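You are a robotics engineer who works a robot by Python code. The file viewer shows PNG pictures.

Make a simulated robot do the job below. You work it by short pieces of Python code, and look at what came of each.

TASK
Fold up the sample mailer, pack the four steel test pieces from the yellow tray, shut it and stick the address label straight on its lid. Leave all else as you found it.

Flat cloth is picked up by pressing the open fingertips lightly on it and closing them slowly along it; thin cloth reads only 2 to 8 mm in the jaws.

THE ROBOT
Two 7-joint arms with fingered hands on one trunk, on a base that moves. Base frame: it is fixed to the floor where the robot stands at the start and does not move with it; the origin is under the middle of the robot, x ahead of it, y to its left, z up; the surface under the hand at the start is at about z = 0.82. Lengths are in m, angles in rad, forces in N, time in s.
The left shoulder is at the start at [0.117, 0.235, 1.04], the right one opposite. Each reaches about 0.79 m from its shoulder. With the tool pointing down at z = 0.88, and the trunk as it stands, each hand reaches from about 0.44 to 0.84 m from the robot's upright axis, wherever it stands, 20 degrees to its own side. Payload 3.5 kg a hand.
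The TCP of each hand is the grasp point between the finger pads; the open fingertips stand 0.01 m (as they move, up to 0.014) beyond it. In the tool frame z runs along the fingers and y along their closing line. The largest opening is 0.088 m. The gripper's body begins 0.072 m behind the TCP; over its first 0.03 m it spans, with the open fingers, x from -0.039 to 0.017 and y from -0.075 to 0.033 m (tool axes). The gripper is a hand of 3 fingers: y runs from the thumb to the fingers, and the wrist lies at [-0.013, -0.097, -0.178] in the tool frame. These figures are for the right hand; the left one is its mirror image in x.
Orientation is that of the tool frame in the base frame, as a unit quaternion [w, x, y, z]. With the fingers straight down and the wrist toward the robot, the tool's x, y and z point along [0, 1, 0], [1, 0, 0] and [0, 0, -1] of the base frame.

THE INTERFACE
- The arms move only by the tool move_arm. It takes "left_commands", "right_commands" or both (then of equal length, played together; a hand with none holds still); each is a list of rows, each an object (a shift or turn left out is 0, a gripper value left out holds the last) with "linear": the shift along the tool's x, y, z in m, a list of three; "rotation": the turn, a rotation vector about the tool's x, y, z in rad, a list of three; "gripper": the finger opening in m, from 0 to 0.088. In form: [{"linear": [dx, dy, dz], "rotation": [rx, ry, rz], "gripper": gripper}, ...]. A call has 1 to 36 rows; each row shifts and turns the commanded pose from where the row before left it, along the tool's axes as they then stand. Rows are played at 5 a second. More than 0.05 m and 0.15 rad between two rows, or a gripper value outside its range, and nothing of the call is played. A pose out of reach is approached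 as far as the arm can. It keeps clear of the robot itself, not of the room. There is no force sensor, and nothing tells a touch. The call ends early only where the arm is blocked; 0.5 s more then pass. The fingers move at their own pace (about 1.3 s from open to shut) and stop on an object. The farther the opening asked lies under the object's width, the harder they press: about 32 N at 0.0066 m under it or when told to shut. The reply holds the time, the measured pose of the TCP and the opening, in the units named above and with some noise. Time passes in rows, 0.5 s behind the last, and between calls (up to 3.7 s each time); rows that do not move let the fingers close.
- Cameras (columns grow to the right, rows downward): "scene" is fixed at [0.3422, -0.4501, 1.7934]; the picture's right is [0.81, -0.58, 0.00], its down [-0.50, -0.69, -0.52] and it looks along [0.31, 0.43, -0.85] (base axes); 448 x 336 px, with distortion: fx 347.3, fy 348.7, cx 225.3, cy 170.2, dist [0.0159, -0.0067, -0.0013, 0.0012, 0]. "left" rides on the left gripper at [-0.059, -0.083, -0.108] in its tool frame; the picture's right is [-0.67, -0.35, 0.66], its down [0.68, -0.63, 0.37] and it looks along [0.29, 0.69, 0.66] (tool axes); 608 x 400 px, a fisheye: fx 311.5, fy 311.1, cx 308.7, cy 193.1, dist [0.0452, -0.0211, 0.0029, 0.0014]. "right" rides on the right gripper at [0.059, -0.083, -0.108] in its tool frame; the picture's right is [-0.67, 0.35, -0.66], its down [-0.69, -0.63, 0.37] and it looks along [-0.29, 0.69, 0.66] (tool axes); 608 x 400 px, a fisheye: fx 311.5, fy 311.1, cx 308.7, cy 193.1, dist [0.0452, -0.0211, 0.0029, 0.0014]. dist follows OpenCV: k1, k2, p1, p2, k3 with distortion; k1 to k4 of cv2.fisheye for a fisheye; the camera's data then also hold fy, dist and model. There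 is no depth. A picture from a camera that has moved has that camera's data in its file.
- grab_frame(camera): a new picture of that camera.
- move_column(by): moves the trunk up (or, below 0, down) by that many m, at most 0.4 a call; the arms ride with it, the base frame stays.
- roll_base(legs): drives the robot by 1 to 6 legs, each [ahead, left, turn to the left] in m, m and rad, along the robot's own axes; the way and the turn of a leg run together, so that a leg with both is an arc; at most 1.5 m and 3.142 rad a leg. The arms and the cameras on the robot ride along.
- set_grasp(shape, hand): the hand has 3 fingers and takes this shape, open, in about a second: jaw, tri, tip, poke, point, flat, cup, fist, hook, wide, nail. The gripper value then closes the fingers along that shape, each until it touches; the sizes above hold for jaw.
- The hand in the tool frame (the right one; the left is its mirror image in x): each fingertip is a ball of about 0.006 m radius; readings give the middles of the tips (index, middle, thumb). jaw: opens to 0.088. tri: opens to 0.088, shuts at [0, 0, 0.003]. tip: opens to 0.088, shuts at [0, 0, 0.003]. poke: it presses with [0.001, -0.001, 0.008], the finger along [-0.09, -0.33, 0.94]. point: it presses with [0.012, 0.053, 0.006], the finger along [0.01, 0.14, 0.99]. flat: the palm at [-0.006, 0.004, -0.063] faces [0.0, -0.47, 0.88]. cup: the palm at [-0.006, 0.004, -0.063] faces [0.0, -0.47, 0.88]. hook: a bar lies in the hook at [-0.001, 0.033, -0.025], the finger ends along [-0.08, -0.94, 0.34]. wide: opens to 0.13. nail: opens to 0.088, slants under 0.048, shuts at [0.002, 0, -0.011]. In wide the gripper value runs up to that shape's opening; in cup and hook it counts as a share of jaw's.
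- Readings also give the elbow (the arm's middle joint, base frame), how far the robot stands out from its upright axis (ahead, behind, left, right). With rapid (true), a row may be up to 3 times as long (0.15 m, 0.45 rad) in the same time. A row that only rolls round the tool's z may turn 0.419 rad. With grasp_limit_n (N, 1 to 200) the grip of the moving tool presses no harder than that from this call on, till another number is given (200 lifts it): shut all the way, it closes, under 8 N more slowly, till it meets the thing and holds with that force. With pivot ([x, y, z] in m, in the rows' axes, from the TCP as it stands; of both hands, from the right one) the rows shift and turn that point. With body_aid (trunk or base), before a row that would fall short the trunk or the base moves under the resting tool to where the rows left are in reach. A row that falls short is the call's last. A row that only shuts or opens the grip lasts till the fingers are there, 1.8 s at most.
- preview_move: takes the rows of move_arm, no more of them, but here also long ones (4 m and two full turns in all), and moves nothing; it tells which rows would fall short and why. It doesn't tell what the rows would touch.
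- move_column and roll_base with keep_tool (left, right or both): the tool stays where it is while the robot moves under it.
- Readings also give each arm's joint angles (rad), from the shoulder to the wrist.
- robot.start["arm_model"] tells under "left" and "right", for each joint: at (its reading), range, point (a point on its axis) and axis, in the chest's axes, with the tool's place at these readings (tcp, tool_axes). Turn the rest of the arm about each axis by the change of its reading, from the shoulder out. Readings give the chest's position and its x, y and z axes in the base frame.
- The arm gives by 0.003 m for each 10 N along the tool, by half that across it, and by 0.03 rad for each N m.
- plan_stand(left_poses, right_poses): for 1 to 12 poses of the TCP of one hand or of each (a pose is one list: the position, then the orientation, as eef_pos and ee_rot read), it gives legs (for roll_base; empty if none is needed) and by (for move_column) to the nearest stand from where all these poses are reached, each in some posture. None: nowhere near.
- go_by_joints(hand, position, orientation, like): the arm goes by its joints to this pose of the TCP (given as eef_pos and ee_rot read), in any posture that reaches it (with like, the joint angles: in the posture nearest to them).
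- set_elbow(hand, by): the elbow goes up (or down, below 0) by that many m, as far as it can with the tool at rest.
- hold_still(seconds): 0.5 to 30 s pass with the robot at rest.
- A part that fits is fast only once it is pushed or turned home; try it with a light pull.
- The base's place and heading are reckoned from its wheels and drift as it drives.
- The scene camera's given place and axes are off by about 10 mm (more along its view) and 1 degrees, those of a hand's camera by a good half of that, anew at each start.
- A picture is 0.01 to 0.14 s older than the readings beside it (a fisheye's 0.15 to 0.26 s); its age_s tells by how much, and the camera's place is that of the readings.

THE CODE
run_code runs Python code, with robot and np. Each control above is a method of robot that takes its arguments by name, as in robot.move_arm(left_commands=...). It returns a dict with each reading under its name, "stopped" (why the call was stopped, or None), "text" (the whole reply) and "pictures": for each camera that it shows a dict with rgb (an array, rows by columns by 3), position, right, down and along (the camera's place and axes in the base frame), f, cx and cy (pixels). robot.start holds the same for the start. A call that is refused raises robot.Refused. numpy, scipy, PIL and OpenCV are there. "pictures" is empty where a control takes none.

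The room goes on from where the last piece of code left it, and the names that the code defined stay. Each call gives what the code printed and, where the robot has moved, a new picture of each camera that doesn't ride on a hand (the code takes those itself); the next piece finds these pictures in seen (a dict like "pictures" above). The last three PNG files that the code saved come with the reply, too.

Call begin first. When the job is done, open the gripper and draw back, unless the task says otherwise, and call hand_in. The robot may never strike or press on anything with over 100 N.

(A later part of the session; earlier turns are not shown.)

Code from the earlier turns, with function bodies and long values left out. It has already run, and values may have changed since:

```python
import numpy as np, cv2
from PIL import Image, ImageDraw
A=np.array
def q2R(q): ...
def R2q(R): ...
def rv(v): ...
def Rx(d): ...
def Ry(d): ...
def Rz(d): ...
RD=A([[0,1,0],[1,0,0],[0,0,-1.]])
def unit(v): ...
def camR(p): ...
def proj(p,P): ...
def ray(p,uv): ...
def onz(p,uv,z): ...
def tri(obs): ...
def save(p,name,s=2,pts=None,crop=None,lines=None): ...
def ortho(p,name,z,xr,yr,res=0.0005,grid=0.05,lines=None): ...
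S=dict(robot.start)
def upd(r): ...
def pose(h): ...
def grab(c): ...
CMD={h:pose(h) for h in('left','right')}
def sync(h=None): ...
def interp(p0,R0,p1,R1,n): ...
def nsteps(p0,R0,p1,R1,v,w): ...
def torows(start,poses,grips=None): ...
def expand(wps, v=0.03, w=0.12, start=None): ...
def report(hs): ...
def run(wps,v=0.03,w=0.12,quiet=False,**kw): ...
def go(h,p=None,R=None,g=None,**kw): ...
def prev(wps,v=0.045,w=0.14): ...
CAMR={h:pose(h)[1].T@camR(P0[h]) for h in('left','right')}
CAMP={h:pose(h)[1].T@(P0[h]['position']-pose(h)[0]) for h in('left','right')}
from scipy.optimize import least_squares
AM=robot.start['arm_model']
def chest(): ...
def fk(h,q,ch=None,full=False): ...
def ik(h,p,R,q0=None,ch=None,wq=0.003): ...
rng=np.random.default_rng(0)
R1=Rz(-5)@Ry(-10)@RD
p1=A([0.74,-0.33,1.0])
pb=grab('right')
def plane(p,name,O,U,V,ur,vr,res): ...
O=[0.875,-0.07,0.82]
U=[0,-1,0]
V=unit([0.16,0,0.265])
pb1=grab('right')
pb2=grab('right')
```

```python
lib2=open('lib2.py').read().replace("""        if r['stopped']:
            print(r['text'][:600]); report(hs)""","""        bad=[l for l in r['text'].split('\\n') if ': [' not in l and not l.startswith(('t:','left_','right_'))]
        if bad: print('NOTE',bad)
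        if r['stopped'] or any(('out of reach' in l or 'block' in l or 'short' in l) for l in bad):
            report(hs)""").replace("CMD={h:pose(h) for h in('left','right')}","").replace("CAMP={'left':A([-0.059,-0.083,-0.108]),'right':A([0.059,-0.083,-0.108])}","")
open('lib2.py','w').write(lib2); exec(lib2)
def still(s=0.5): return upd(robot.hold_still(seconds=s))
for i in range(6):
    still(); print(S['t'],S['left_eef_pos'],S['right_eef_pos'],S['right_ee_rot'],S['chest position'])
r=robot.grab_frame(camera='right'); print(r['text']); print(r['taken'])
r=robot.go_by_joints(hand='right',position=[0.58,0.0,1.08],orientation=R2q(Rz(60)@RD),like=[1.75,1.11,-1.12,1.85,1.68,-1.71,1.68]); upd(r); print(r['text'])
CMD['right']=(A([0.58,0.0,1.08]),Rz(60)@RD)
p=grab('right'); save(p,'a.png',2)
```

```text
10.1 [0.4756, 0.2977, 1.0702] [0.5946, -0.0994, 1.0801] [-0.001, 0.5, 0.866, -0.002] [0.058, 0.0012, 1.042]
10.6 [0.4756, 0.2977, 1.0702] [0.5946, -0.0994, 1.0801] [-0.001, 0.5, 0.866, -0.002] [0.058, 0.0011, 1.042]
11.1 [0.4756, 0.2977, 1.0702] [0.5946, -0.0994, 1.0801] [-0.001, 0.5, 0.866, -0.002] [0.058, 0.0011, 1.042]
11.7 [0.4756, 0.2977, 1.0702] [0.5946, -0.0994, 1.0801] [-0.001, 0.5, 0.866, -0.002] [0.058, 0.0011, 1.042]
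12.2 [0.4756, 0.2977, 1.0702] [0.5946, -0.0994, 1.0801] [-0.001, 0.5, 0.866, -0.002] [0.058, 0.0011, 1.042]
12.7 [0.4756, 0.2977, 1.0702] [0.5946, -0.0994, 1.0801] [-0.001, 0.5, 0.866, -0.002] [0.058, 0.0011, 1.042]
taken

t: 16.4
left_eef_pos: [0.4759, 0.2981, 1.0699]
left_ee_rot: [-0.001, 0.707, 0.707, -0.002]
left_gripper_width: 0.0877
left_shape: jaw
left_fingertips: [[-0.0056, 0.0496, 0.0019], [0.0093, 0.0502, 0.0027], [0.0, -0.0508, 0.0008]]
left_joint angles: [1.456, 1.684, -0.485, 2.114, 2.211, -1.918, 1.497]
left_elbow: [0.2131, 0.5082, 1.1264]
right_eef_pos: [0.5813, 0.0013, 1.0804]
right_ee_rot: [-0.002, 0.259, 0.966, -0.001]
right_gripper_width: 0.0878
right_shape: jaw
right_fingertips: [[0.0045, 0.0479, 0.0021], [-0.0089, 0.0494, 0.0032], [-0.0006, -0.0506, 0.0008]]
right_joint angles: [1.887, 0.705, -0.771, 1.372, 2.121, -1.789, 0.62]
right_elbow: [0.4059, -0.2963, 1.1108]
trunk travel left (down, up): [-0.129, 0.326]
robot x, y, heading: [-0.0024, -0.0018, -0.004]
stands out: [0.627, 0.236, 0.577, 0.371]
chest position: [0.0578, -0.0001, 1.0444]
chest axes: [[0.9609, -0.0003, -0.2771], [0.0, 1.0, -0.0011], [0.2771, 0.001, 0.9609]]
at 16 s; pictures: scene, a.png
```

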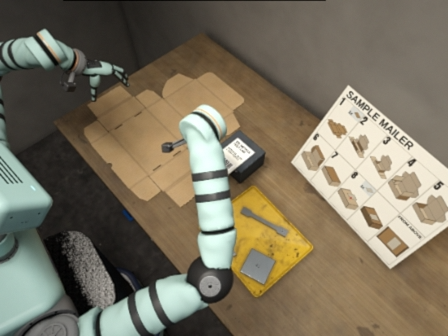

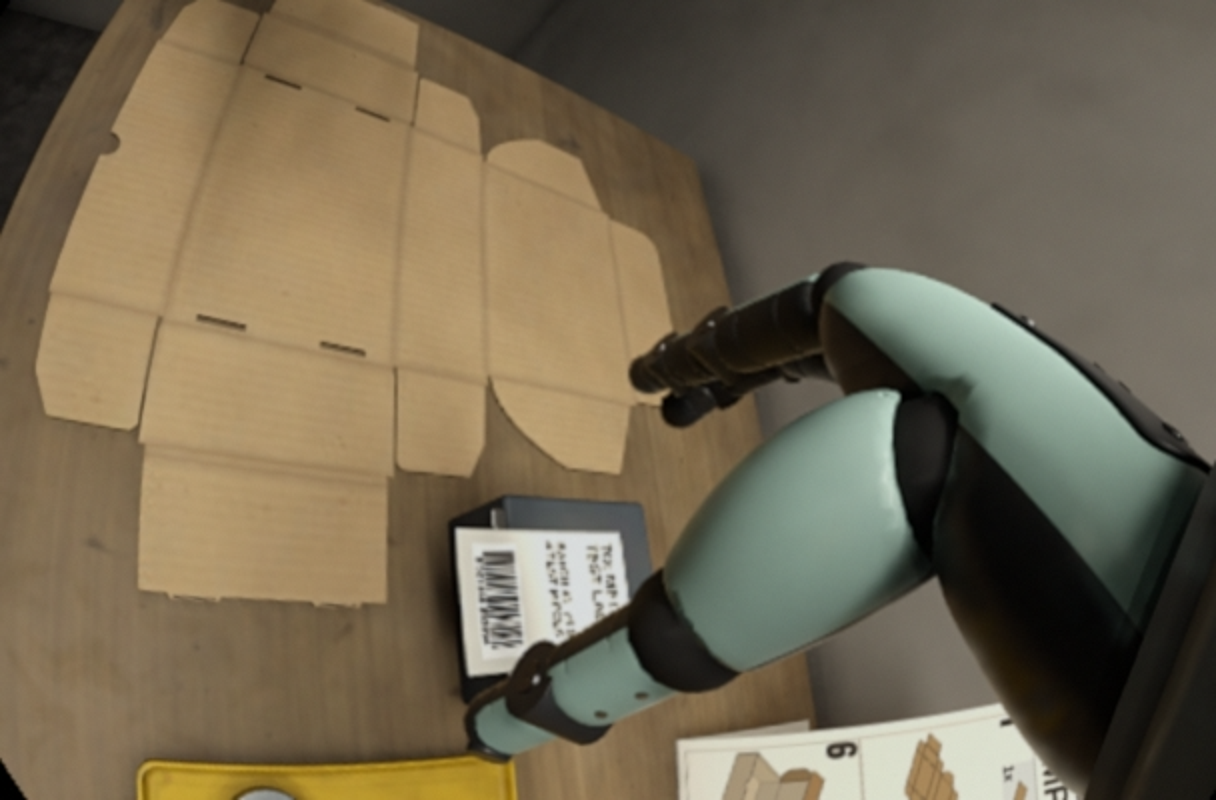

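```python
def shot(h):
    still(0.5); p=grab(h); p=dict(p); p['tcp']=pose(h); p['h']=h; return p
V={'left':[],'right':[]}
V['right'].append(shot('right')); V['left'].append(shot('left'))
for pr_,yr,pl_,yl in [([0.52,0.03,0.98],75,[0.50,0.42,1.0],-30),([0.58,0.05,0.95],45,[0.62,0.42,1.0],-70),([0.55,-0.06,1.0],10,[0.66,0.36,1.08],-40),([0.5,-0.12,1.05],35,[0.52,0.30,0.96],15)]:
    ok=run([{'right':(pr_,Rz(yr)@RD),'left':(pl_,Rz(yl)@RD)}])
    print(S['right_joint angles'],S['left_joint angles'])
    V['right'].append(shot('right')); V['left'].append(shot('left'))
def sheet(ims,name,cols=2):
    w,h=ims[0].size; rows=(len(ims)+cols-1)//cols
    o=Image.new('RGB',(w*cols,h*rows))
    for i,im in enumerate(ims): o.paste(im,((i%cols)*w,(i//cols)*h))
    o.save(name)
sheet([save(p,None,1.2) for p in V['right']],'a.png'); sheet([save(p,None,1.2) for p in V['left']],'b.png')
```

```text
left at [0.4981 0.4183 0.9997] err mm [-1.9 -1.7 -0.3] rot err [-0.1 -0.1  0.1] grip 0.0877 t 19.6
right at [0.5204 0.0289 0.9793] err mm [ 0.4 -1.1 -0.7] rot err [-0.1  0.  -0.2] grip 0.0878 t 19.6
[1.642, 0.674, -0.771, 1.677, 2.016, -1.653, 0.496] [0.97, 2.025, -0.593, 1.782, 2.52, -1.15, -0.049]
left at [0.6197 0.4188 1.0002] err mm [-0.3 -1.2  0.2] rot err [-0.1 -0.   0. ] grip 0.0877 t 23.1
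right at [0.5801 0.0505 0.9504] err mm [0.1 0.5 0.4] rot err [0.  0.1 0.3] grip 0.0878 t 23.1
[1.696, 0.597, -0.902, 1.569, 1.665, -1.599, 0.963] [1.595, 1.203, -0.646, 0.731, 2.644, -2.231, -0.391]
left at [0.6584 0.3579 1.0804] err mm [-1.6 -2.1  0.4] rot err [-0.2  0.1 -0.1] grip 0.0877 t 25.9
right at [ 0.5493 -0.0605  0.999 ] err mm [-0.7 -0.5 -1. ] rot err [ 0.2 -0.1 -0. ] grip 0.0878 t 25.9
[1.862, 0.948, -1.038, 1.915, 1.831, -1.89, 1.798] [1.777, 1.192, -0.744, 0.915, 2.302, -1.911, 0.115]
left at [0.5192 0.2991 0.9602] err mm [-0.8 -0.9  0.2] rot err [0.  0.  0.1] grip 0.0877 t 29.5
right at [ 0.5004 -0.1216  1.0505] err mm [ 0.4 -1.6  0.5] rot err [ 0.  0. -0.] grip 0.0878 t 29.5
[1.752, 1.211, -0.749, 2.028, 2.119, -1.778, 1.211] [1.609, 1.649, -1.014, 2.194, 1.796, -1.698, 1.777]
at 31 s; pictures: scene, a.png, b.png
```

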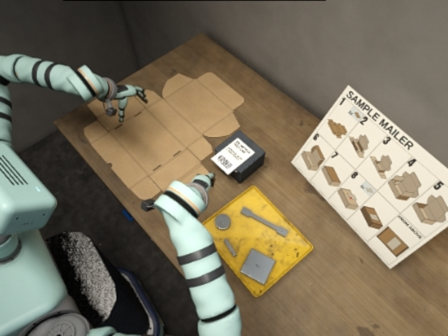

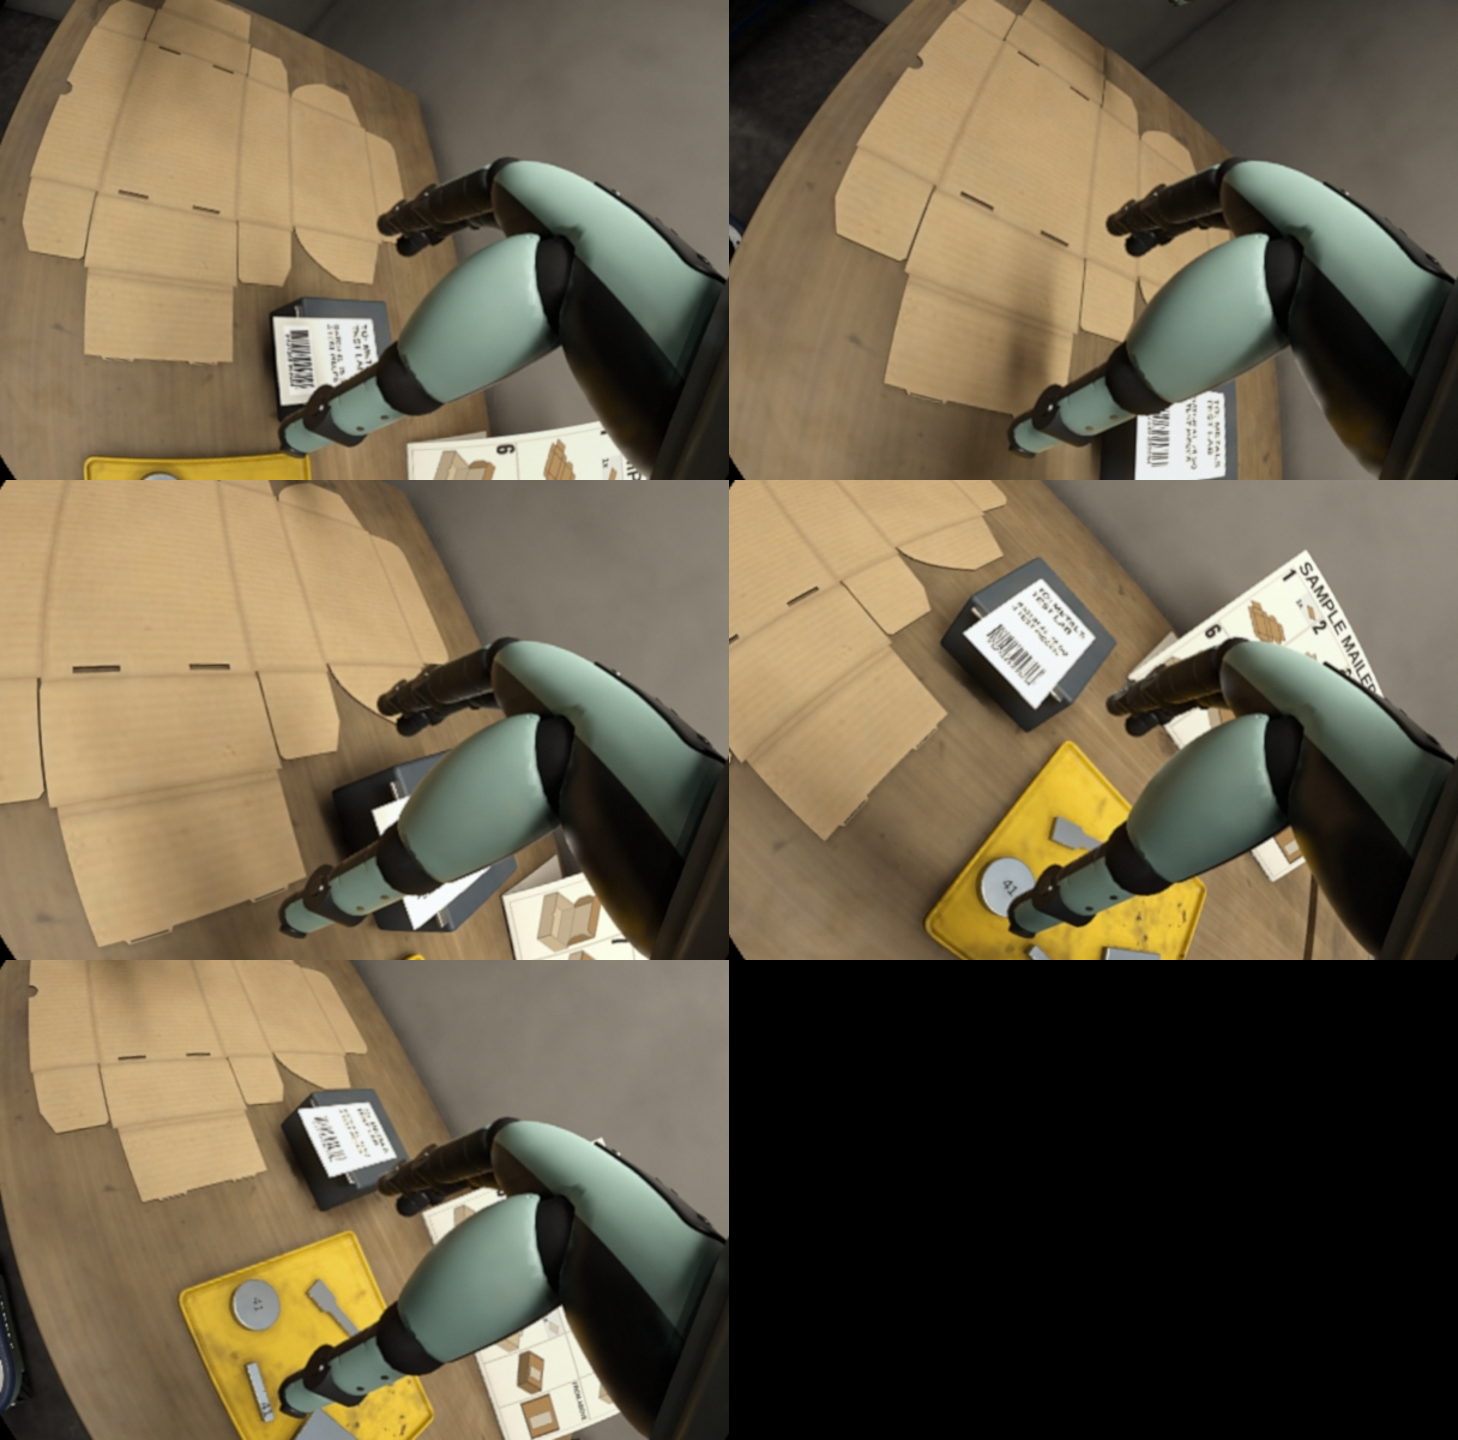

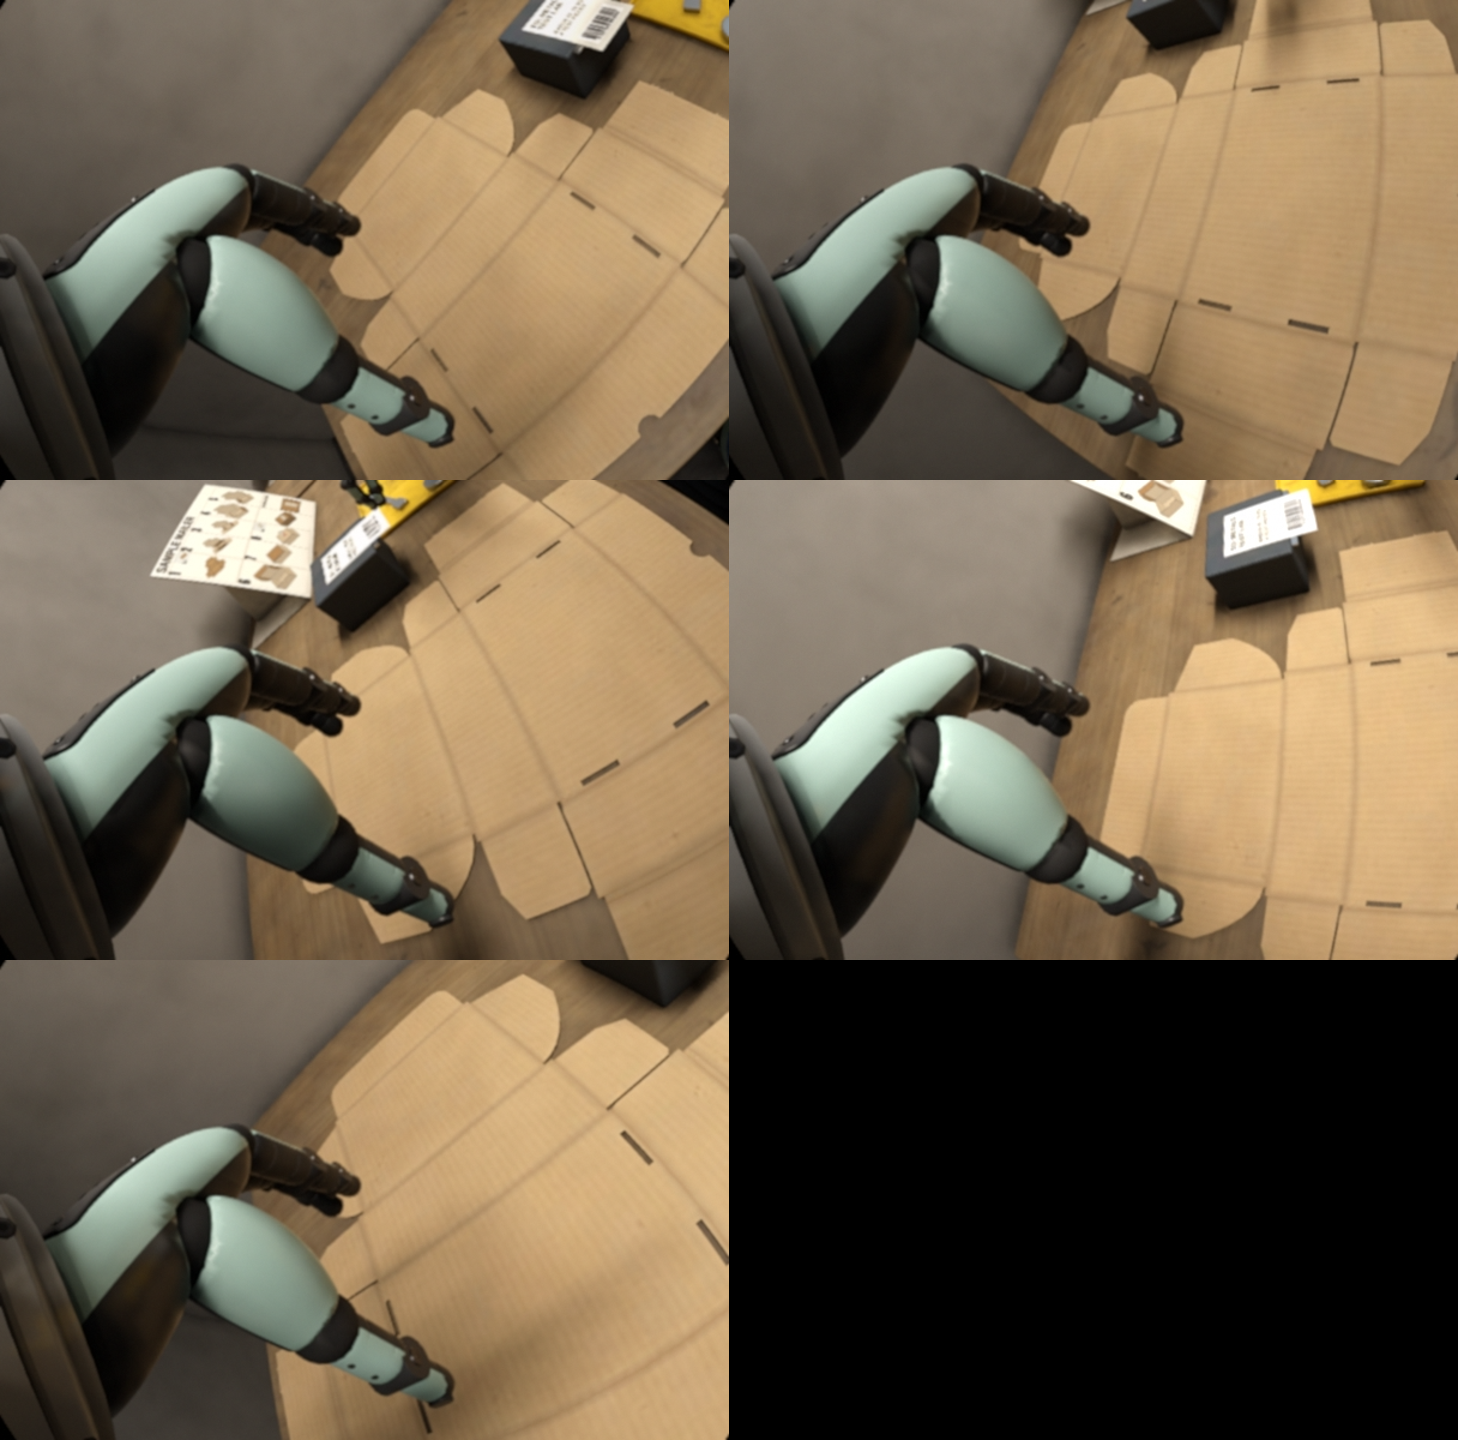

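```python
SC=[grab('scene') for i in range(4)]
sc=dict(SC[0]); sc['rgb']=np.mean([s['rgb'] for s in SC],0).astype(np.uint8); sc['h']='scene'
pics=V['left']+V['right']+[sc]
def patch(p,c,half,res=0.0005,z=0.821):
    g=np.arange(-half,half+res/2,res); X,Y=np.meshgrid(c[0]+g,c[1]+g,indexing='ij')
    uv=proj(p,np.stack([X,Y,np.full_like(X,z)],-1)).astype(np.float32)
    ins=(uv[...,0]>1)&(uv[...,0]<p['rgb'].shape[1]-2)&(uv[...,1]>1)&(uv[...,1]<p['rgb'].shape[0]-2)
    im=cv2.remap(p['rgb'],uv[...,0],uv[...,1],cv2.INTER_CUBIC).astype(np.float32)
    g_=np.log(im[...,0]+10); g_=cv2.GaussianBlur(g_,(0,0),1.5)-cv2.GaussianBlur(g_,(0,0),12)
    hand=(im[...,1]>im[...,0]+2)|(im.max(-1)<40)
    return g_,ins&~hand,np.linalg.norm(uv[0,0]-uv[-1,-1])*np.linalg.norm(uv[0,-1]-uv[-1,0])
feats=[(0.575,0.168),(0.492,0.158),(0.548,0.395),(0.465,0.385),(0.614,0.168),(0.455,0.148),(0.585,0.405),(0.425,0.385),(0.688,0.182),(0.662,0.408),(0.372,0.258),(0.835,0.205),(0.817,0.137),(0.68,0.11),(0.622,0.093),(0.625,0.01),(0.463,0.073),(0.477,-0.003),(0.895,0.22),(0.765,0.13),(0.63,0.483),(0.575,0.48),(0.42,0.46),(0.772,0.485),(0.39,0.08)]
obs=[]
for j,c in enumerate(feats):
    cand=[]
    for i,p in enumerate(pics):
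        g,ok,sz=patch(p,c,0.02)
        if ok.all() and p['h']!='scene': cand.append((sz,i,g))
    if len(cand)<2: continue
    cand.sort(key=lambda x:-x[0]); ref=cand[0]; n=0
    for i,p in enumerate(pics):
        if p['h']!='scene' and i not in [k[1] for k in cand]: continue
        H=0.06 if p['h']=='scene' else 0.035
        g,ok,sz=patch(p,c,H)
        m=cv2.matchTemplate(g,ref[2],cv2.TM_CCOEFF_NORMED); a,b=np.unravel_index(m.argmax(),m.shape)
        if m.max()<0.72 or min(a,b)==0 or max(a,b)==m.shape[0]-1: continue
        da=(m[a+1,b]-m[a-1,b])/2/(2*m[a,b]-m[a+1,b]-m[a-1,b]); db=(m[a,b+1]-m[a,b-1])/2/(2*m[a,b]-m[a,b+1]-m[a,b-1])
        off=(A([a+da,b+db])-(m.shape[0]-1)/2)*0.0005
        obs.append((i,j,proj(p,[c[0]+off[0],c[1]+off[1],0.821]))); n+=1
    print(j,len(cand),n,end=' | ')
def fix(p,x):
    q=dict(p); R=camR(p); R2=R@rv(x[3:6]); q['position']=p['position']+R@x[:3]
    q['right'],q['down'],q['along']=R2.T; return q
js=sorted({o[1] for o in obs}); hi={'left':0,'right':1,'scene':2}
def res(x):
    cs=[fix(p,x[6*hi[p['h']]:][:6]) for p in pics]; X=x[18:].reshape(-1,3)
    r=[proj(cs[i],X[js.index(j)])-uv for i,j,uv in obs]
    return np.r_[np.ravel(r),0.5*x[:18]/np.r_[[.005]*3,[.01]*3,[.005]*3,[.01]*3,[.012]*3,[.02]*3],0.5*(X[:,2]-X[:,2].mean())/0.002]
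x0=np.r_[np.zeros(18),np.ravel([[*feats[j],0.821] for j in js])]
s=least_squares(res,x0,loss='soft_l1',f_scale=0.7,x_scale=0.01)
print('\nrms before',np.median(np.abs(res(x0)[:2*len(obs)])),'after',np.median(np.abs(s.fun[:2*len(obs)])),np.std(s.fun[:2*len(obs)]))
print(s.x[:18].reshape(3,6))
for j,X in zip(js,s.x[18:].reshape(-1,3)): print(j,feats[j],X)
```

```text
0 10 11 | 1 7 8 | 2 6 7 | 3 4 4 | 4 10 11 | 5 7 8 | 6 7 7 | 7 3 4 | 8 10 11 | 9 8 9 | 10 4 5 | 11 6 7 | 12 5 6 | 13 9 9 | 14 10 11 | 15 6 6 | 16 6 6 | 17 4 4 | 18 6 7 | 19 7 7 | 20 3 3 | 21 3 3 | 23 2 3 | 24 2 2 | 
rms before 1.1027340691795189 after 0.2245156781662132 0.3772837369303663
[[-0.0005 -0.0046  0.0013 -0.001  -0.0015  0.002 ]
 [ 0.0058 -0.0027  0.0058  0.0046 -0.0044  0.0039]
 [ 0.0019 -0.0028  0.0067 -0.0193 -0.0094 -0.0044]]
0 (0.575, 0.168) [0.5771 0.1681 0.8265]
1 (0.492, 0.158) [0.4982 0.1599 0.8263]
2 (0.548, 0.395) [0.5477 0.3918 0.8263]
3 (0.465, 0.385) [0.4665 0.3823 0.8264]
4 (0.614, 0.168) [0.6159 0.1678 0.8258]
5 (0.455, 0.148) [0.4621 0.1502 0.826 ]
6 (0.585, 0.405) [0.584  0.4015 0.8256]
7 (0.425, 0.385) [0.4273 0.382  0.8261]
8 (0.688, 0.182) [0.689  0.1811 0.8258]
9 (0.662, 0.408) [0.6604 0.4043 0.8255]
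10 (0.372, 0.258) [0.3766 0.2565 0.8257]
11 (0.835, 0.205) [0.8339 0.2043 0.8262]
12 (0.817, 0.137) [0.8145 0.137  0.8272]
13 (0.68, 0.11) [0.6823 0.1134 0.8265]
14 (0.622, 0.093) [0.6258 0.0965 0.8262]
15 (0.625, 0.01) [0.6323 0.0092 0.8257]
16 (0.463, 0.073) [0.4703 0.0763 0.826 ]
17 (0.477, -0.003) [0.4801 0.0041 0.8255]
18 (0.895, 0.22) [0.8919 0.2183 0.8264]
19 (0.765, 0.13) [0.7631 0.1308 0.8267]
20 (0.63, 0.483) [0.6283 0.4787 0.8265]
21 (0.575, 0.48) [0.5742 0.4758 0.826 ]
23 (0.772, 0.485) [0.7732 0.4875 0.8257]
24 (0.39, 0.08) [0.3942 0.0859 0.8253]
at 31 s; pictures: none, as the robot has not moved
```

```python
CAL={h:s.x[6*i:6*i+6].copy() for h,i in hi.items()}
def grab(c):
    p=fix(robot.grab_frame(camera=c)['pictures'][c],CAL[c]); p['h']=c
    if c!='scene': p['tcp']=pose(c)
    return p
pics=[fix(p,CAL[p['h']]) for p in pics]
def mosaic(ps,O,ang,ur,vr,res,z):
    us=np.arange(ur[1],ur[0],-res); vs=np.arange(vr[1],vr[0],-res); Uu,Vv=np.meshgrid(us,vs,indexing='ij')
    P=np.stack([Uu,Vv,np.zeros_like(Uu)],-1)@Rz(ang).T+A([O[0],O[1],z])
    acc=np.zeros(Uu.shape+(3,)); W=np.zeros(Uu.shape)
    for p in ps:
        uv=proj(p,P).astype(np.float32); im=cv2.remap(p['rgb'],uv[...,0],uv[...,1],cv2.INTER_CUBIC).astype(float)
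        m=np.ones(p['rgb'].shape[:2],np.uint8); m[:3]=m[-3:]=0; m[:,:3]=m[:,-3:]=0
        if p['h']!='scene':
            poly=A([[310,160],[420,125],[608,200],[608,400],[225,400],[225,340],[320,270]],np.int32)
            if p['h']=='left': poly[:,0]=617-poly[:,0]; poly[poly[:,0]<12,0]=0
            cv2.fillPoly(m,[poly],0)
        w=cv2.remap(m,uv[...,0],uv[...,1],cv2.INTER_NEAREST).astype(float)
        d=P-p['position']; w=w*(np.abs(d[...,2])/np.linalg.norm(d,axis=-1)**3*(0.3 if p['h']=='scene' else 1))**4
        acc+=im*w[...,None]; W+=w
    im=Image.fromarray((acc/np.maximum(W,1e-12)[...,None]).astype(np.uint8)); d=ImageDraw.Draw(im)
    for u in np.arange(np.ceil(ur[0]/.05)*.05,ur[1],.05):
        d.text((2,(ur[1]-u)/res-10),'%.2f'%u,fill=(0,255,255))
        for v in np.arange(np.ceil(vr[0]/.05)*.05,vr[1],.05):
            a,b=(vr[1]-v)/res,(ur[1]-u)/res; d.line([a-4,b,a+4,b],fill=(0,0,255)); d.line([a,b-4,a,b+4],fill=(0,0,255))
    for v in np.arange(np.ceil(vr[0]/.05)*.05,vr[1],.05): d.text(((vr[1]-v)/res+2,2),'%.2f'%v,fill=(0,255,255))
    return im
mosaic(pics,(0.522,0.275),7.0,(-0.25,0.45),(-0.35,0.35),0.0005,0.826).save('a.png')
mosaic(pics,(0,0),0,(0.25,1.15),(-0.45,0.7),0.001,0.823).save('b.png')
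```

```text
at 31 s; pictures: a.png, b.png
```

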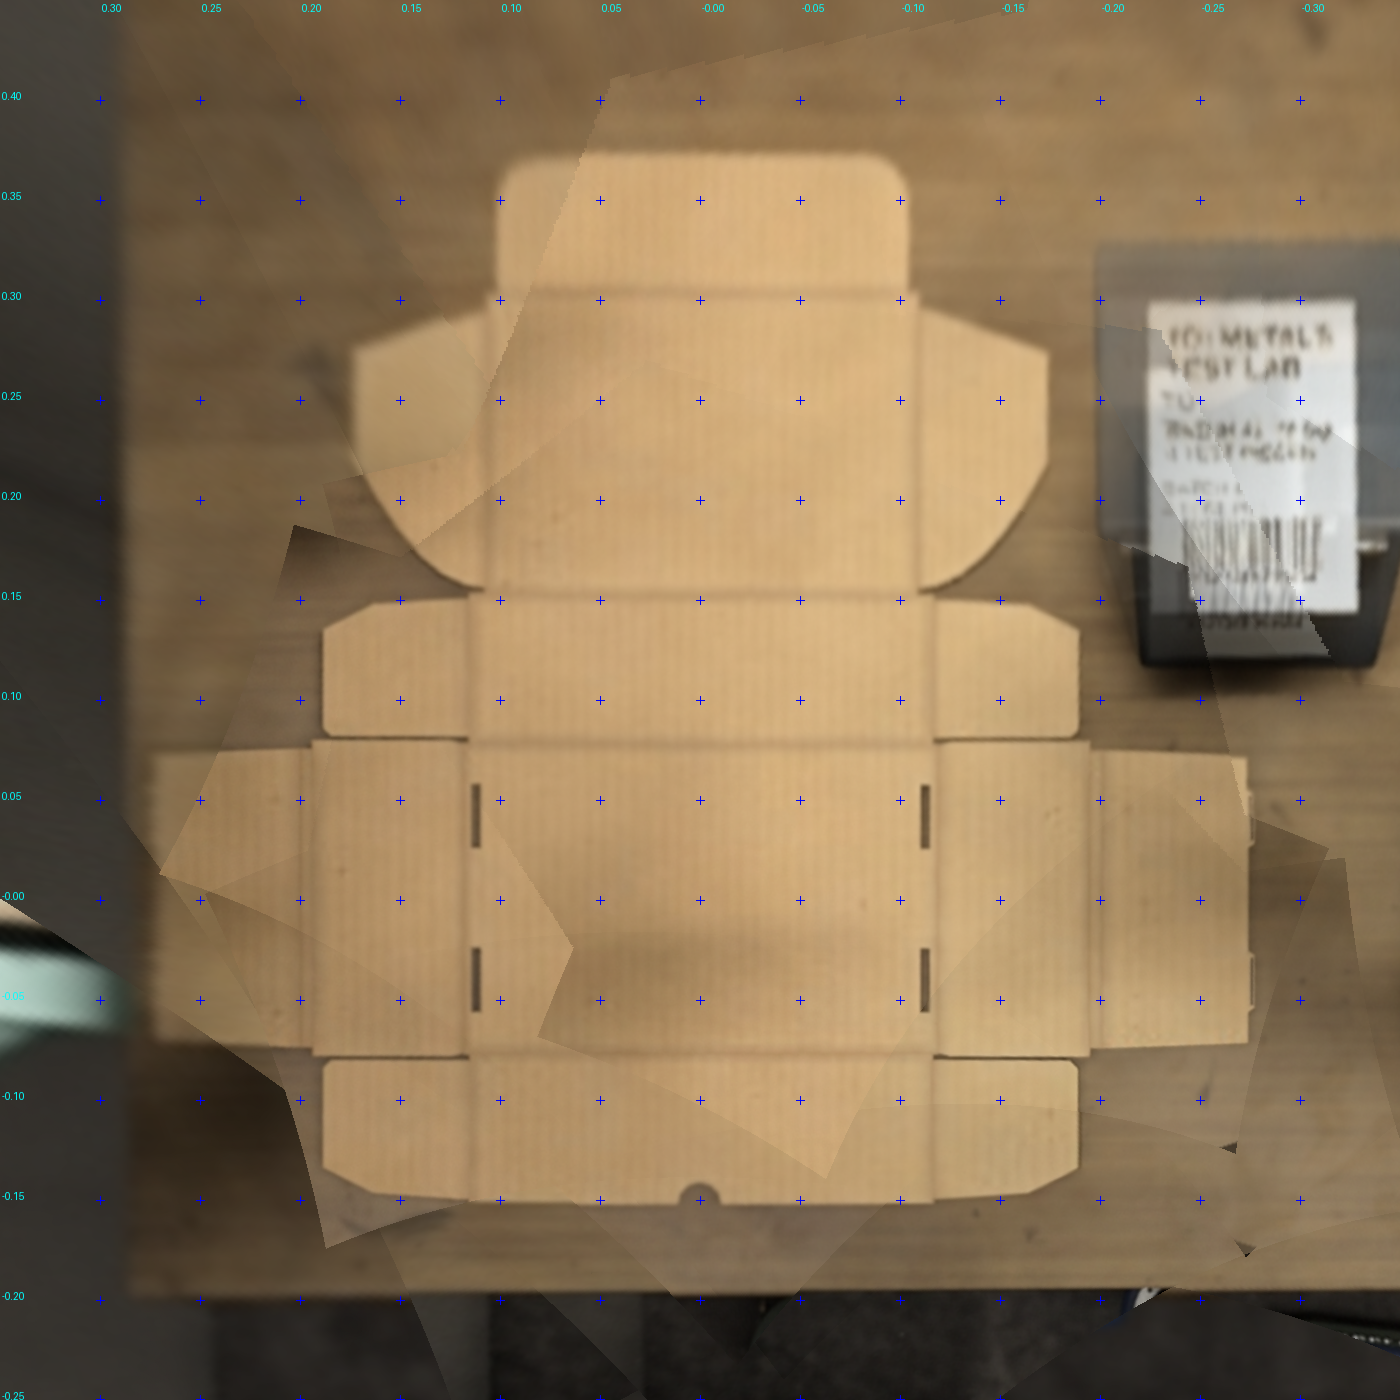

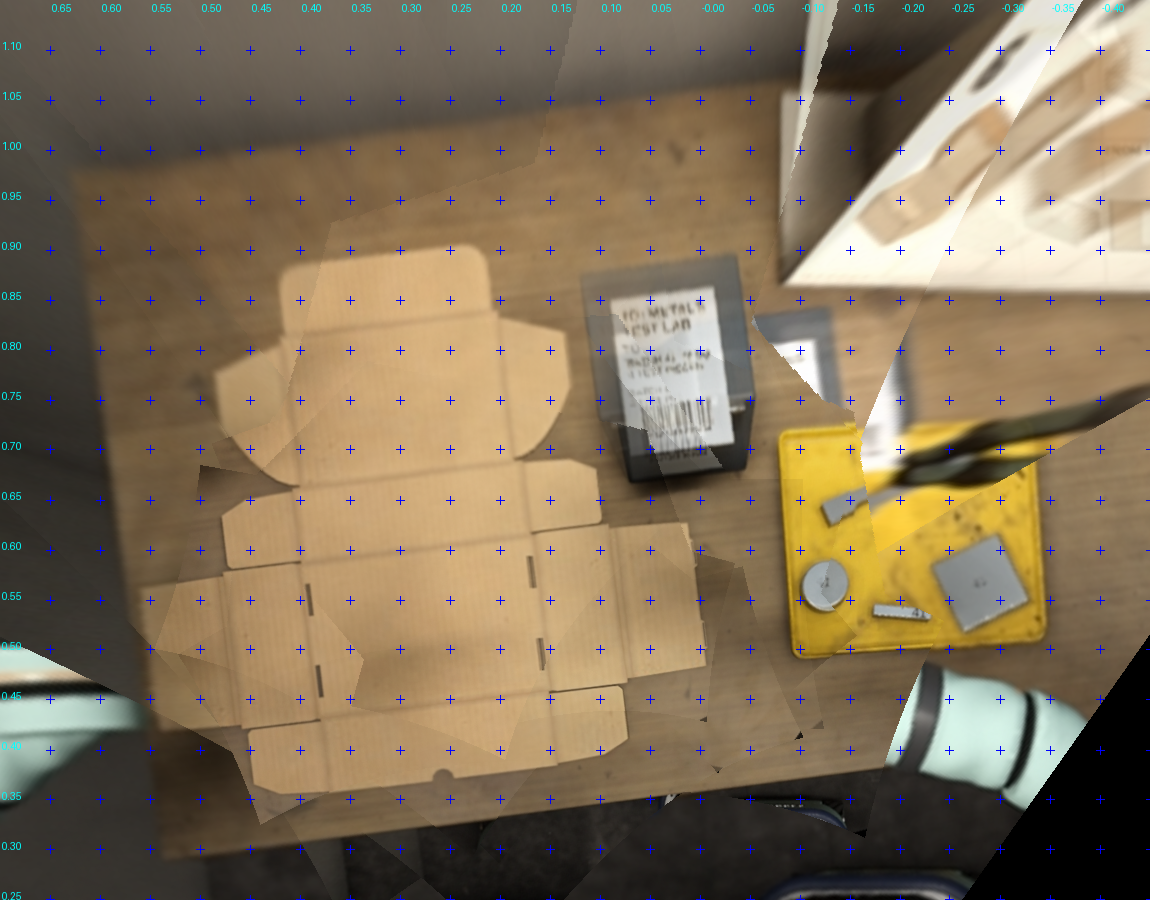

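```python
wp=[{'left':([0.42,0.45,1.08],Rz(75)@Ry(20)@RD)}]
prev(wp); run(wp)
p=shot('left'); save(p,'a.png',2)
print(S['left_joint angles'])
```

```text
8 rows: every row is in reach
left fingertips at the last pose, as now bent (base frame): [[0.435, 0.492, 1.062], [0.422, 0.496, 1.06], [0.406, 0.403, 1.097]]
left at [0.4188 0.4505 1.0804] err mm [-1.2  0.5  0.4] rot err [-0.3 -0.4  0. ] grip 0.0877 t 33.7
[2.557, 1.909, -1.717, 1.81, 2.894, -2.787, 2.861]
at 34 s; pictures: scene, a.png
```

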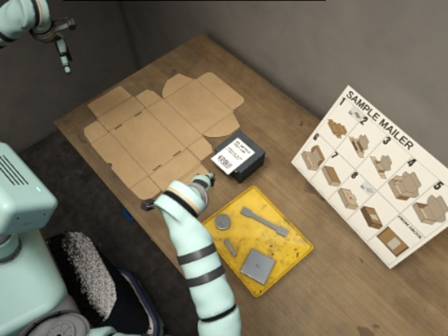

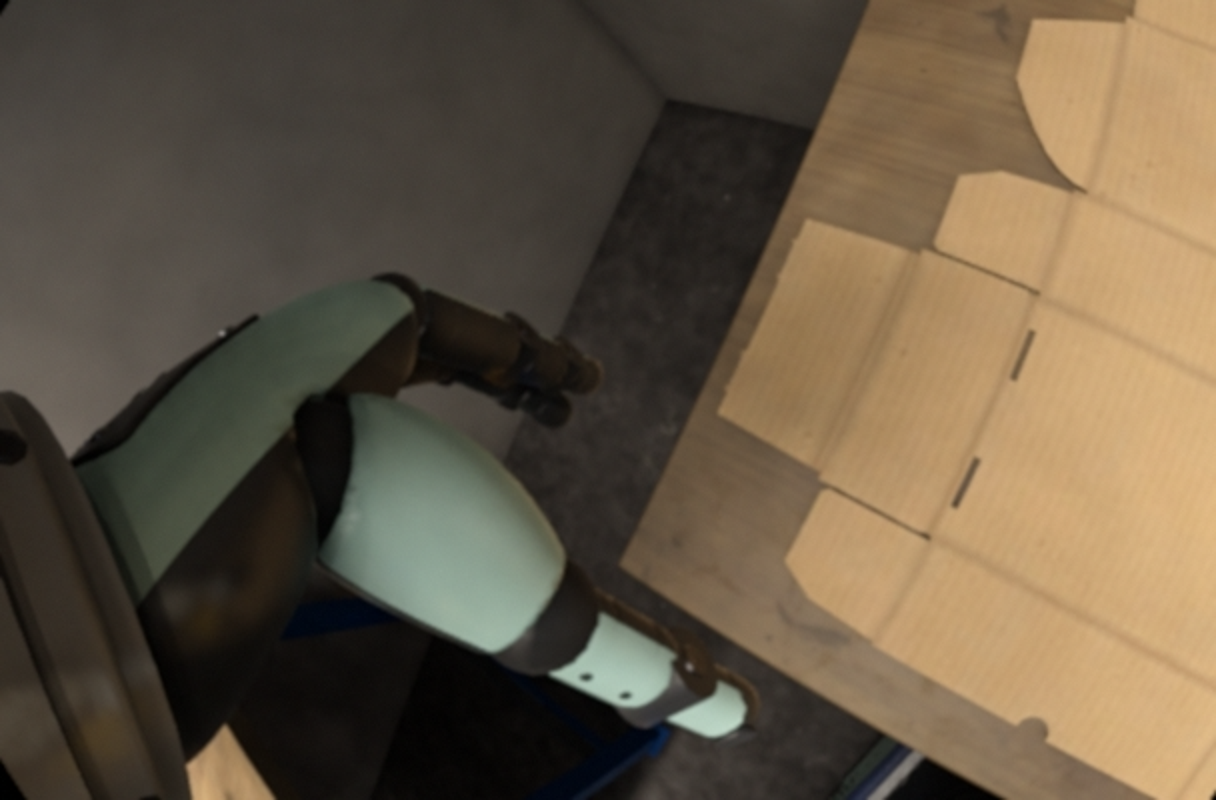

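```python
pA=p
print('foot',onz(p,(668/2,745/2),0),'wall corner',onz(p,(666/2,100/2),0),'wall',onz(p,(510/2,450/2),0))
wp=[{'left':([0.42,0.42,1.12],Rz(30)@RD)}]
run(wp)
wp=[{'left':([0.35,0.45,1.12],Rz(30)@Rx(25)@Ry(35)@RD)}]
prev(wp)
```

```text
foot [-0.34    0.5063 -0.    ] wall corner [0.8963 1.3772 0.    ] wall [-0.0515  1.2475  0.    ]
left at [0.4185 0.4208 1.1212] err mm [-1.5  0.8  1.2] rot err [ 0.1 -0.3  0.2] grip 0.0877 t 36.1
6 rows: left hand would fall short: row 5, 6 (row 5: joint 2, 5 at its end (1 is at the shoulder); short by 0.005 m and 0.052 rad; another posture of the arm reaches the last pose; with body_aid the robot looks for a place from which the rows are in reach)
left fingertips at the last pose, as now bent (base frame): [[0.379, 0.476, 1.091], [0.372, 0.488, 1.095], [0.318, 0.419, 1.145]]
at 36 s; pictures: scene
```

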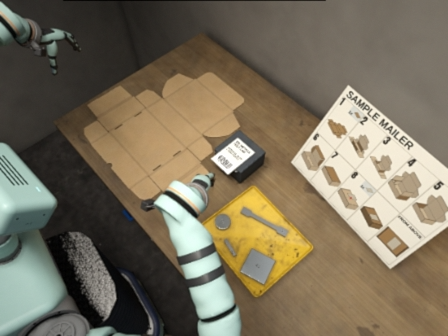

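```python
def look_q(h,cpos,target,uv=None,q0=None,n=12,wpos=1.0,zmin=1.0):
    rg=A(AM[h]['range']); qn=A(S[h+'_joint angles']); ch=chest()
    d=unit([0.3 if h=='left' else -0.3,-0.1,1]); out=[]
    for i in range(n):
        q1=qn if i==0 else np.clip(qn+rng.normal(0,0.7,7),rg[:,0]+.2,rg[:,1]-.2)
        def f(q):
            p,R=fk(h,q,ch); c=p+R@CAMP[h]; v=(R@CAMR[h]).T@unit(A(target)-c)
            return np.r_[wpos*(c-cpos),0.5*(v-d),0.01*(q-qn),3*max(0,zmin-p[2])]
        s_=least_squares(f,np.clip(q1,rg[:,0]+.16,rg[:,1]-.16),bounds=(rg[:,0]+.15,rg[:,1]-.15),max_nfev=50); out.append((s_.cost,s_.x))
    out.sort(key=lambda x:x[0]); q=out[0][1]; p,R=fk(h,q); print('cost',out[0][0],q,p,R[:,2]); return q,p,R
def gj(h,p,R,like=None):
    kw={} if like is None else {'like':[float(x) for x in like]}
    r=upd(robot.go_by_joints(hand=h,position=[float(x) for x in p],orientation=R2q(R),**kw)); CMD[h]=(A(p,float),R); report([h]); print(S[h+'_joint angles'])
q,p_,R_=look_q('left',A([0.35,0.45,1.25]),[-0.15,0.7,0.2],zmin=1.05)
gj('left',p_,R_,q)
pB=shot('left'); save(pB,'a.png',2)
```

```text
cost 0.009224557099781377 [ 0.6373  2.4156 -0.5748  1.6987  2.7123 -2.1598  0.2553] [0.2766 0.5787 1.0491] [-0.8026  0.4226 -0.421 ]
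left at [0.2768 0.5799 1.0491] err mm [0.2 1.2 0. ] rot err [ 0.   0.2 -0.2] grip 0.0877 t 39.0
[0.771, 2.354, -0.611, 1.714, 2.733, -2.304, 0.374]
at 40 s; pictures: scene, a.png
```

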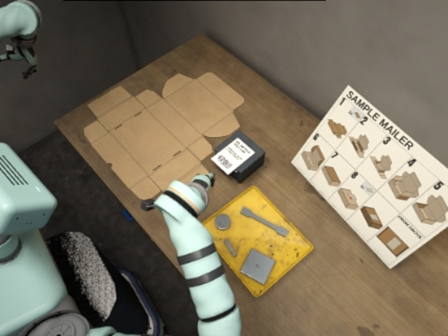

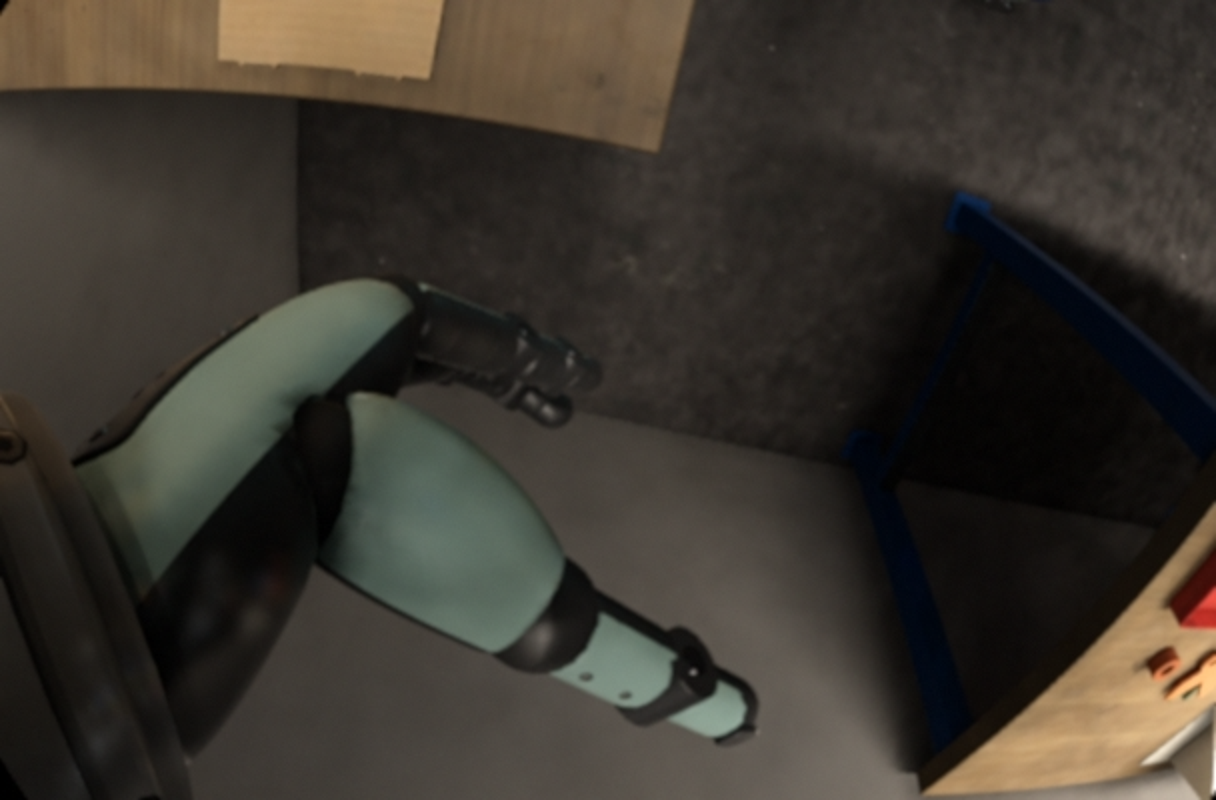

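```python
print(onz(pB,(962/2,195/2),0),onz(pB,(950/2,230/2),0),onz(pB,(850/2,435/2),0))
print('top corner',tri([(pA,(222/2,725/2)),(pB,(925/2,792/2))]))
for z in (0.8,0.9): print(onz(pB,(925/2,792/2),z),onz(pB,(1214/2,500/2),z))
print('robot base edge',onz(pB,(1000/2,8/2),0.05),onz(pA,(860/2,770/2),0.05))
for z in (0.1,0.2,0.3): print(z,onz(sc,(200/3,700/3),z),onz(sc,(380/3,810/3),z),onz(sc,(475/3,960/3),z))
print('blue',onz(sc,(382/3,646/3),0))
gj('left',[0.5,0.3,1.05],Rz(-20)@RD,[1.6,1.6,-0.8,2.0,2.0,-1.8,1.2])
```

```text
[-0.3202  0.5342 -0.    ] [-0.3338  0.6082 -0.    ] [-0.3851  1.1275  0.    ]
top corner (array([0.2772, 0.5103, 1.1312]), [14.3, 69.0])
[-0.4322  1.2328  0.8   ] [-0.3357  0.6051  0.8   ]
[-0.2251  1.0206  0.9   ] [-0.1557  0.5695  0.9   ]
robot base edge [-0.1986  0.1877  0.05  ] [-0.0711  0.1774  0.05  ]
0.1 [0.0677 0.5651 0.1   ] [0.2307 0.2161 0.1   ] [ 0.2427 -0.0695  0.1   ]
0.2 [0.0839 0.5052 0.2   ] [0.2373 0.1768 0.2   ] [ 0.2486 -0.092   0.2   ]
0.3 [0.1001 0.4452 0.3   ] [0.2438 0.1375 0.3   ] [ 0.2545 -0.1145  0.3   ]
blue [0.3686 0.5275 0.    ]
left at [0.4985 0.2998 1.0502] err mm [-1.5 -0.2  0.2] rot err [0.  0.  0.4] grip 0.0878 t 41.1
[1.529, 1.754, -0.672, 2.002, 2.234, -1.576, 0.89]
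at 41 s; pictures: scene
```

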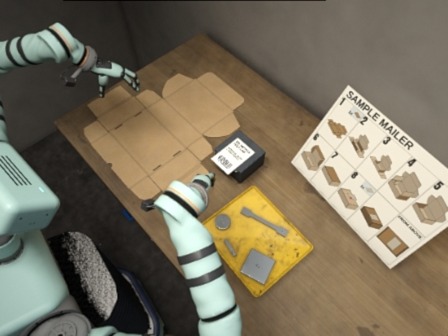

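```python
go('right',[0.5,-0.15,1.05],Rz(20)@RD)
r=upd(robot.roll_base(legs=[[-0.02,0.208,float(np.radians(7.2))]])); print(r['text'])
sync()
```

```text
right at [ 0.4999 -0.1513  1.0492] err mm [-0.1 -1.3 -0.8] rot err [ 0.2  0.  -0. ] grip 0.0878 t 42.8
t: 45.0
left_eef_pos: [0.4255, 0.5681, 1.05]
left_ee_rot: [0.0, 0.781, 0.625, 0.0]
left_gripper_width: 0.0878
left_shape: jaw
left_fingertips: [[-0.0056, 0.0496, 0.0019], [0.0093, 0.0502, 0.0027], [0.0, -0.0508, 0.0008]]
left_joint angles: [1.529, 1.751, -0.672, 2.0, 2.234, -1.578, 0.888]
left_elbow: [0.1034, 0.7416, 1.1199]
right_eef_pos: [0.4826, 0.1213, 1.049]
right_ee_rot: [-0.002, 0.521, 0.853, 0.0]
right_gripper_width: 0.0878
right_shape: jaw
right_fingertips: [[0.0045, 0.0479, 0.0021], [-0.0089, 0.0494, 0.0032], [-0.0006, -0.0506, 0.0008]]
right_joint angles: [1.829, 1.306, -0.829, 2.079, 2.112, -1.841, 1.475]
right_elbow: [0.3409, -0.1958, 1.1206]
trunk travel left (down, up): [-0.121, 0.333]
robot x, y, heading: [-0.0297, 0.2089, 0.125]
stands out: [0.567, 0.244, 0.582, 0.514]
chest position: [0.0269, 0.2153, 1.033]
chest axes: [[0.9491, 0.1193, -0.2915], [-0.1248, 0.9922, -0.0002], [0.2892, 0.0366, 0.9566]]
at 45 s; pictures: scene
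```

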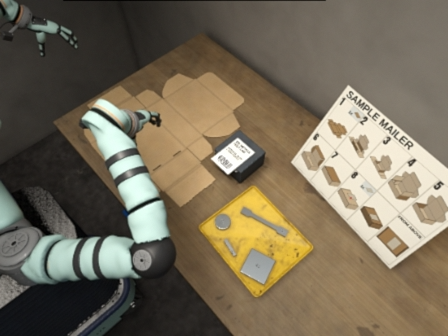

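```python
BOX={'o':A([0.522,0.275,0.823]),'a':7.0}
def B(u,v,w=0): return BOX['o']+Rz(BOX['a'])@A([u,v,w],float)
def toB(p): return (A(p)-BOX['o'])@Rz(BOX['a'])
def BR(R=np.eye(3)): return Rz(BOX['a'])@R@RD
def shape(h,s): 
    r=upd(robot.set_grasp(shape=s,hand=h)); print(h,s,S[h+'_fingertips'],S[h+'_gripper_width'])
go('right',B(0.05,-0.03,0.17),BR())
q,p_,R_=look_q('left',B(0.03,0.2,0.24),B(0.03,-0.03,0.21),zmin=0.95)
print(toB(p_))
```

```text
right at [0.574  0.2488 0.9936] err mm [-1.3 -2.5  0.6] rot err [-0.1  0.2  0.2] grip 0.0878 t 46.7
cost 8.541732082831796e-05 [ 1.1473  0.8487 -0.509   1.4603  2.7123 -1.2564  1.1824] [0.5184 0.3449 0.9944] [-0.4587 -0.8745  0.1576]
[0.005  0.0698 0.1714]
at 47 s; pictures: scene
```

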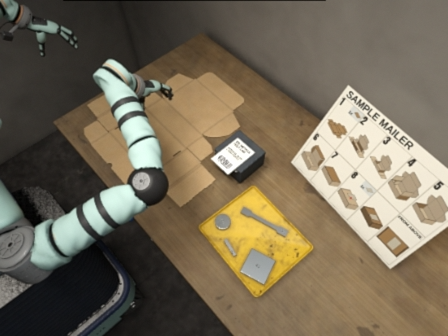

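```python
q,p_,R_=look_q('left',B(0.03,0.26,0.24),B(0.03,-0.03,0.21),zmin=0.95)
print(toB(p_))
gj('left',p_,R_,q)
def toolview(p,h,name=None):
    t,R=pose(h)
    im=plane(p,None,t,R[:,1],-R[:,2],(-0.16,0.12),(-0.03,0.22),0.0005)
    d=ImageDraw.Draw(im)
    for y in np.arange(-0.15,0.12,0.05):
        for z in np.arange(0,0.22,0.05):
            a,b=(y+0.16)/0.0005,(0.22-z)/0.0005; d.line([a-4,b,a+4,b],fill=(255,0,0)); d.line([a,b-4,a,b+4],fill=(255,0,0))
    for tp in S[h+'_fingertips']:
        a,b=(tp[1]+0.16)/0.0005,(0.22+tp[2])/0.0005; d.ellipse([a-12,b-12,a+12,b+12],outline=(255,255,0))
    return im
ims=[]
for sh,g in (('jaw',0.088),('jaw',0.0),('nail',0.088),('nail',0.045),('nail',0.0),('poke',None),('point',None),('flat',None),('hook',None)):
    if S['right_shape']!=sh: shape('right',sh)
    if g is not None: go('right',g=g,quiet=True)
    p=shot('left'); print(sh,g,S['right_fingertips']); ims.append(toolview(p,'right'))
sheet(ims,'a.png',3); save(p,'b.png',2)
```

```text
cost 0.00010410040600144797 [ 1.0572  0.7913 -0.2512  1.3772  2.7123 -1.5401  1.2356] [0.5151 0.4029 0.9961] [-0.4772 -0.8683  0.1352]
[0.0088 0.1278 0.1731]
left at [0.5162 0.4038 0.996 ] err mm [ 1.1  0.9 -0.1] rot err [-0.4  0.1 -0. ] grip 0.0876 t 49.7
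[1.958, 1.211, -1.965, 1.435, 0.141, 1.319, 2.651]
jaw 0.088 [[0.0045, 0.0479, 0.0021], [-0.0089, 0.0494, 0.0032], [-0.0006, -0.0506, 0.0008]]
jaw 0.0 [[0.0051, -0.0014, 0.0023], [-0.0087, -0.0014, 0.0015], [-0.0019, 0.0012, 0.0001]]
right nail [[0.0008, 0.0463, 0.0027], [-0.0065, -0.004, -0.0379], [-0.001, -0.0427, 0.004]] 0.0796
nail 0.088 [[0.0008, 0.0488, 0.0016], [-0.0079, -0.0031, -0.0399], [0.0003, -0.0496, 0.0016]]
nail 0.045 [[-0.0005, 0.0279, -0.0115], [-0.0079, -0.0031, -0.0399], [0.0, -0.0293, -0.0117]]
nail 0.0 [[0.0046, 0.0012, -0.0112], [-0.0071, -0.0029, -0.0434], [0.0015, -0.0053, -0.0116]]
right poke [[0.0001, 0.0059, 0.0044], [-0.008, -0.0028, -0.0335], [0.0102, 0.0005, -0.0339]] 0.0
poke None [[0.0021, 0.0007, 0.0034], [-0.0078, -0.0037, -0.0406], [0.0062, -0.002, -0.0333]]
right point [[0.0123, 0.0575, -0.0002], [-0.0087, -0.0062, -0.0431], [0.0161, 0.0284, -0.0232]] 0.0
point None [[0.0124, 0.0526, -0.0003], [-0.0085, -0.0065, -0.0478], [0.015, 0.0253, -0.0225]]
right flat [[0.0102, 0.0791, -0.0178], [-0.009, 0.0851, -0.012], [0.0351, 0.0458, -0.0394]] 0.0805
flat None [[0.0103, 0.0813, -0.0213], [-0.0091, 0.0889, -0.0163], [0.0335, 0.0464, -0.0383]]
right hook [[0.0071, 0.0299, -0.0119], [-0.0092, 0.0326, -0.0077], [0.0393, 0.0431, -0.0363]] 0.0402
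hook None [[0.0075, 0.0279, -0.0145], [-0.0097, 0.0314, -0.0089], [0.0407, 0.0405, -0.0351]]
at 69 s; pictures: scene, a.png, b.png
```

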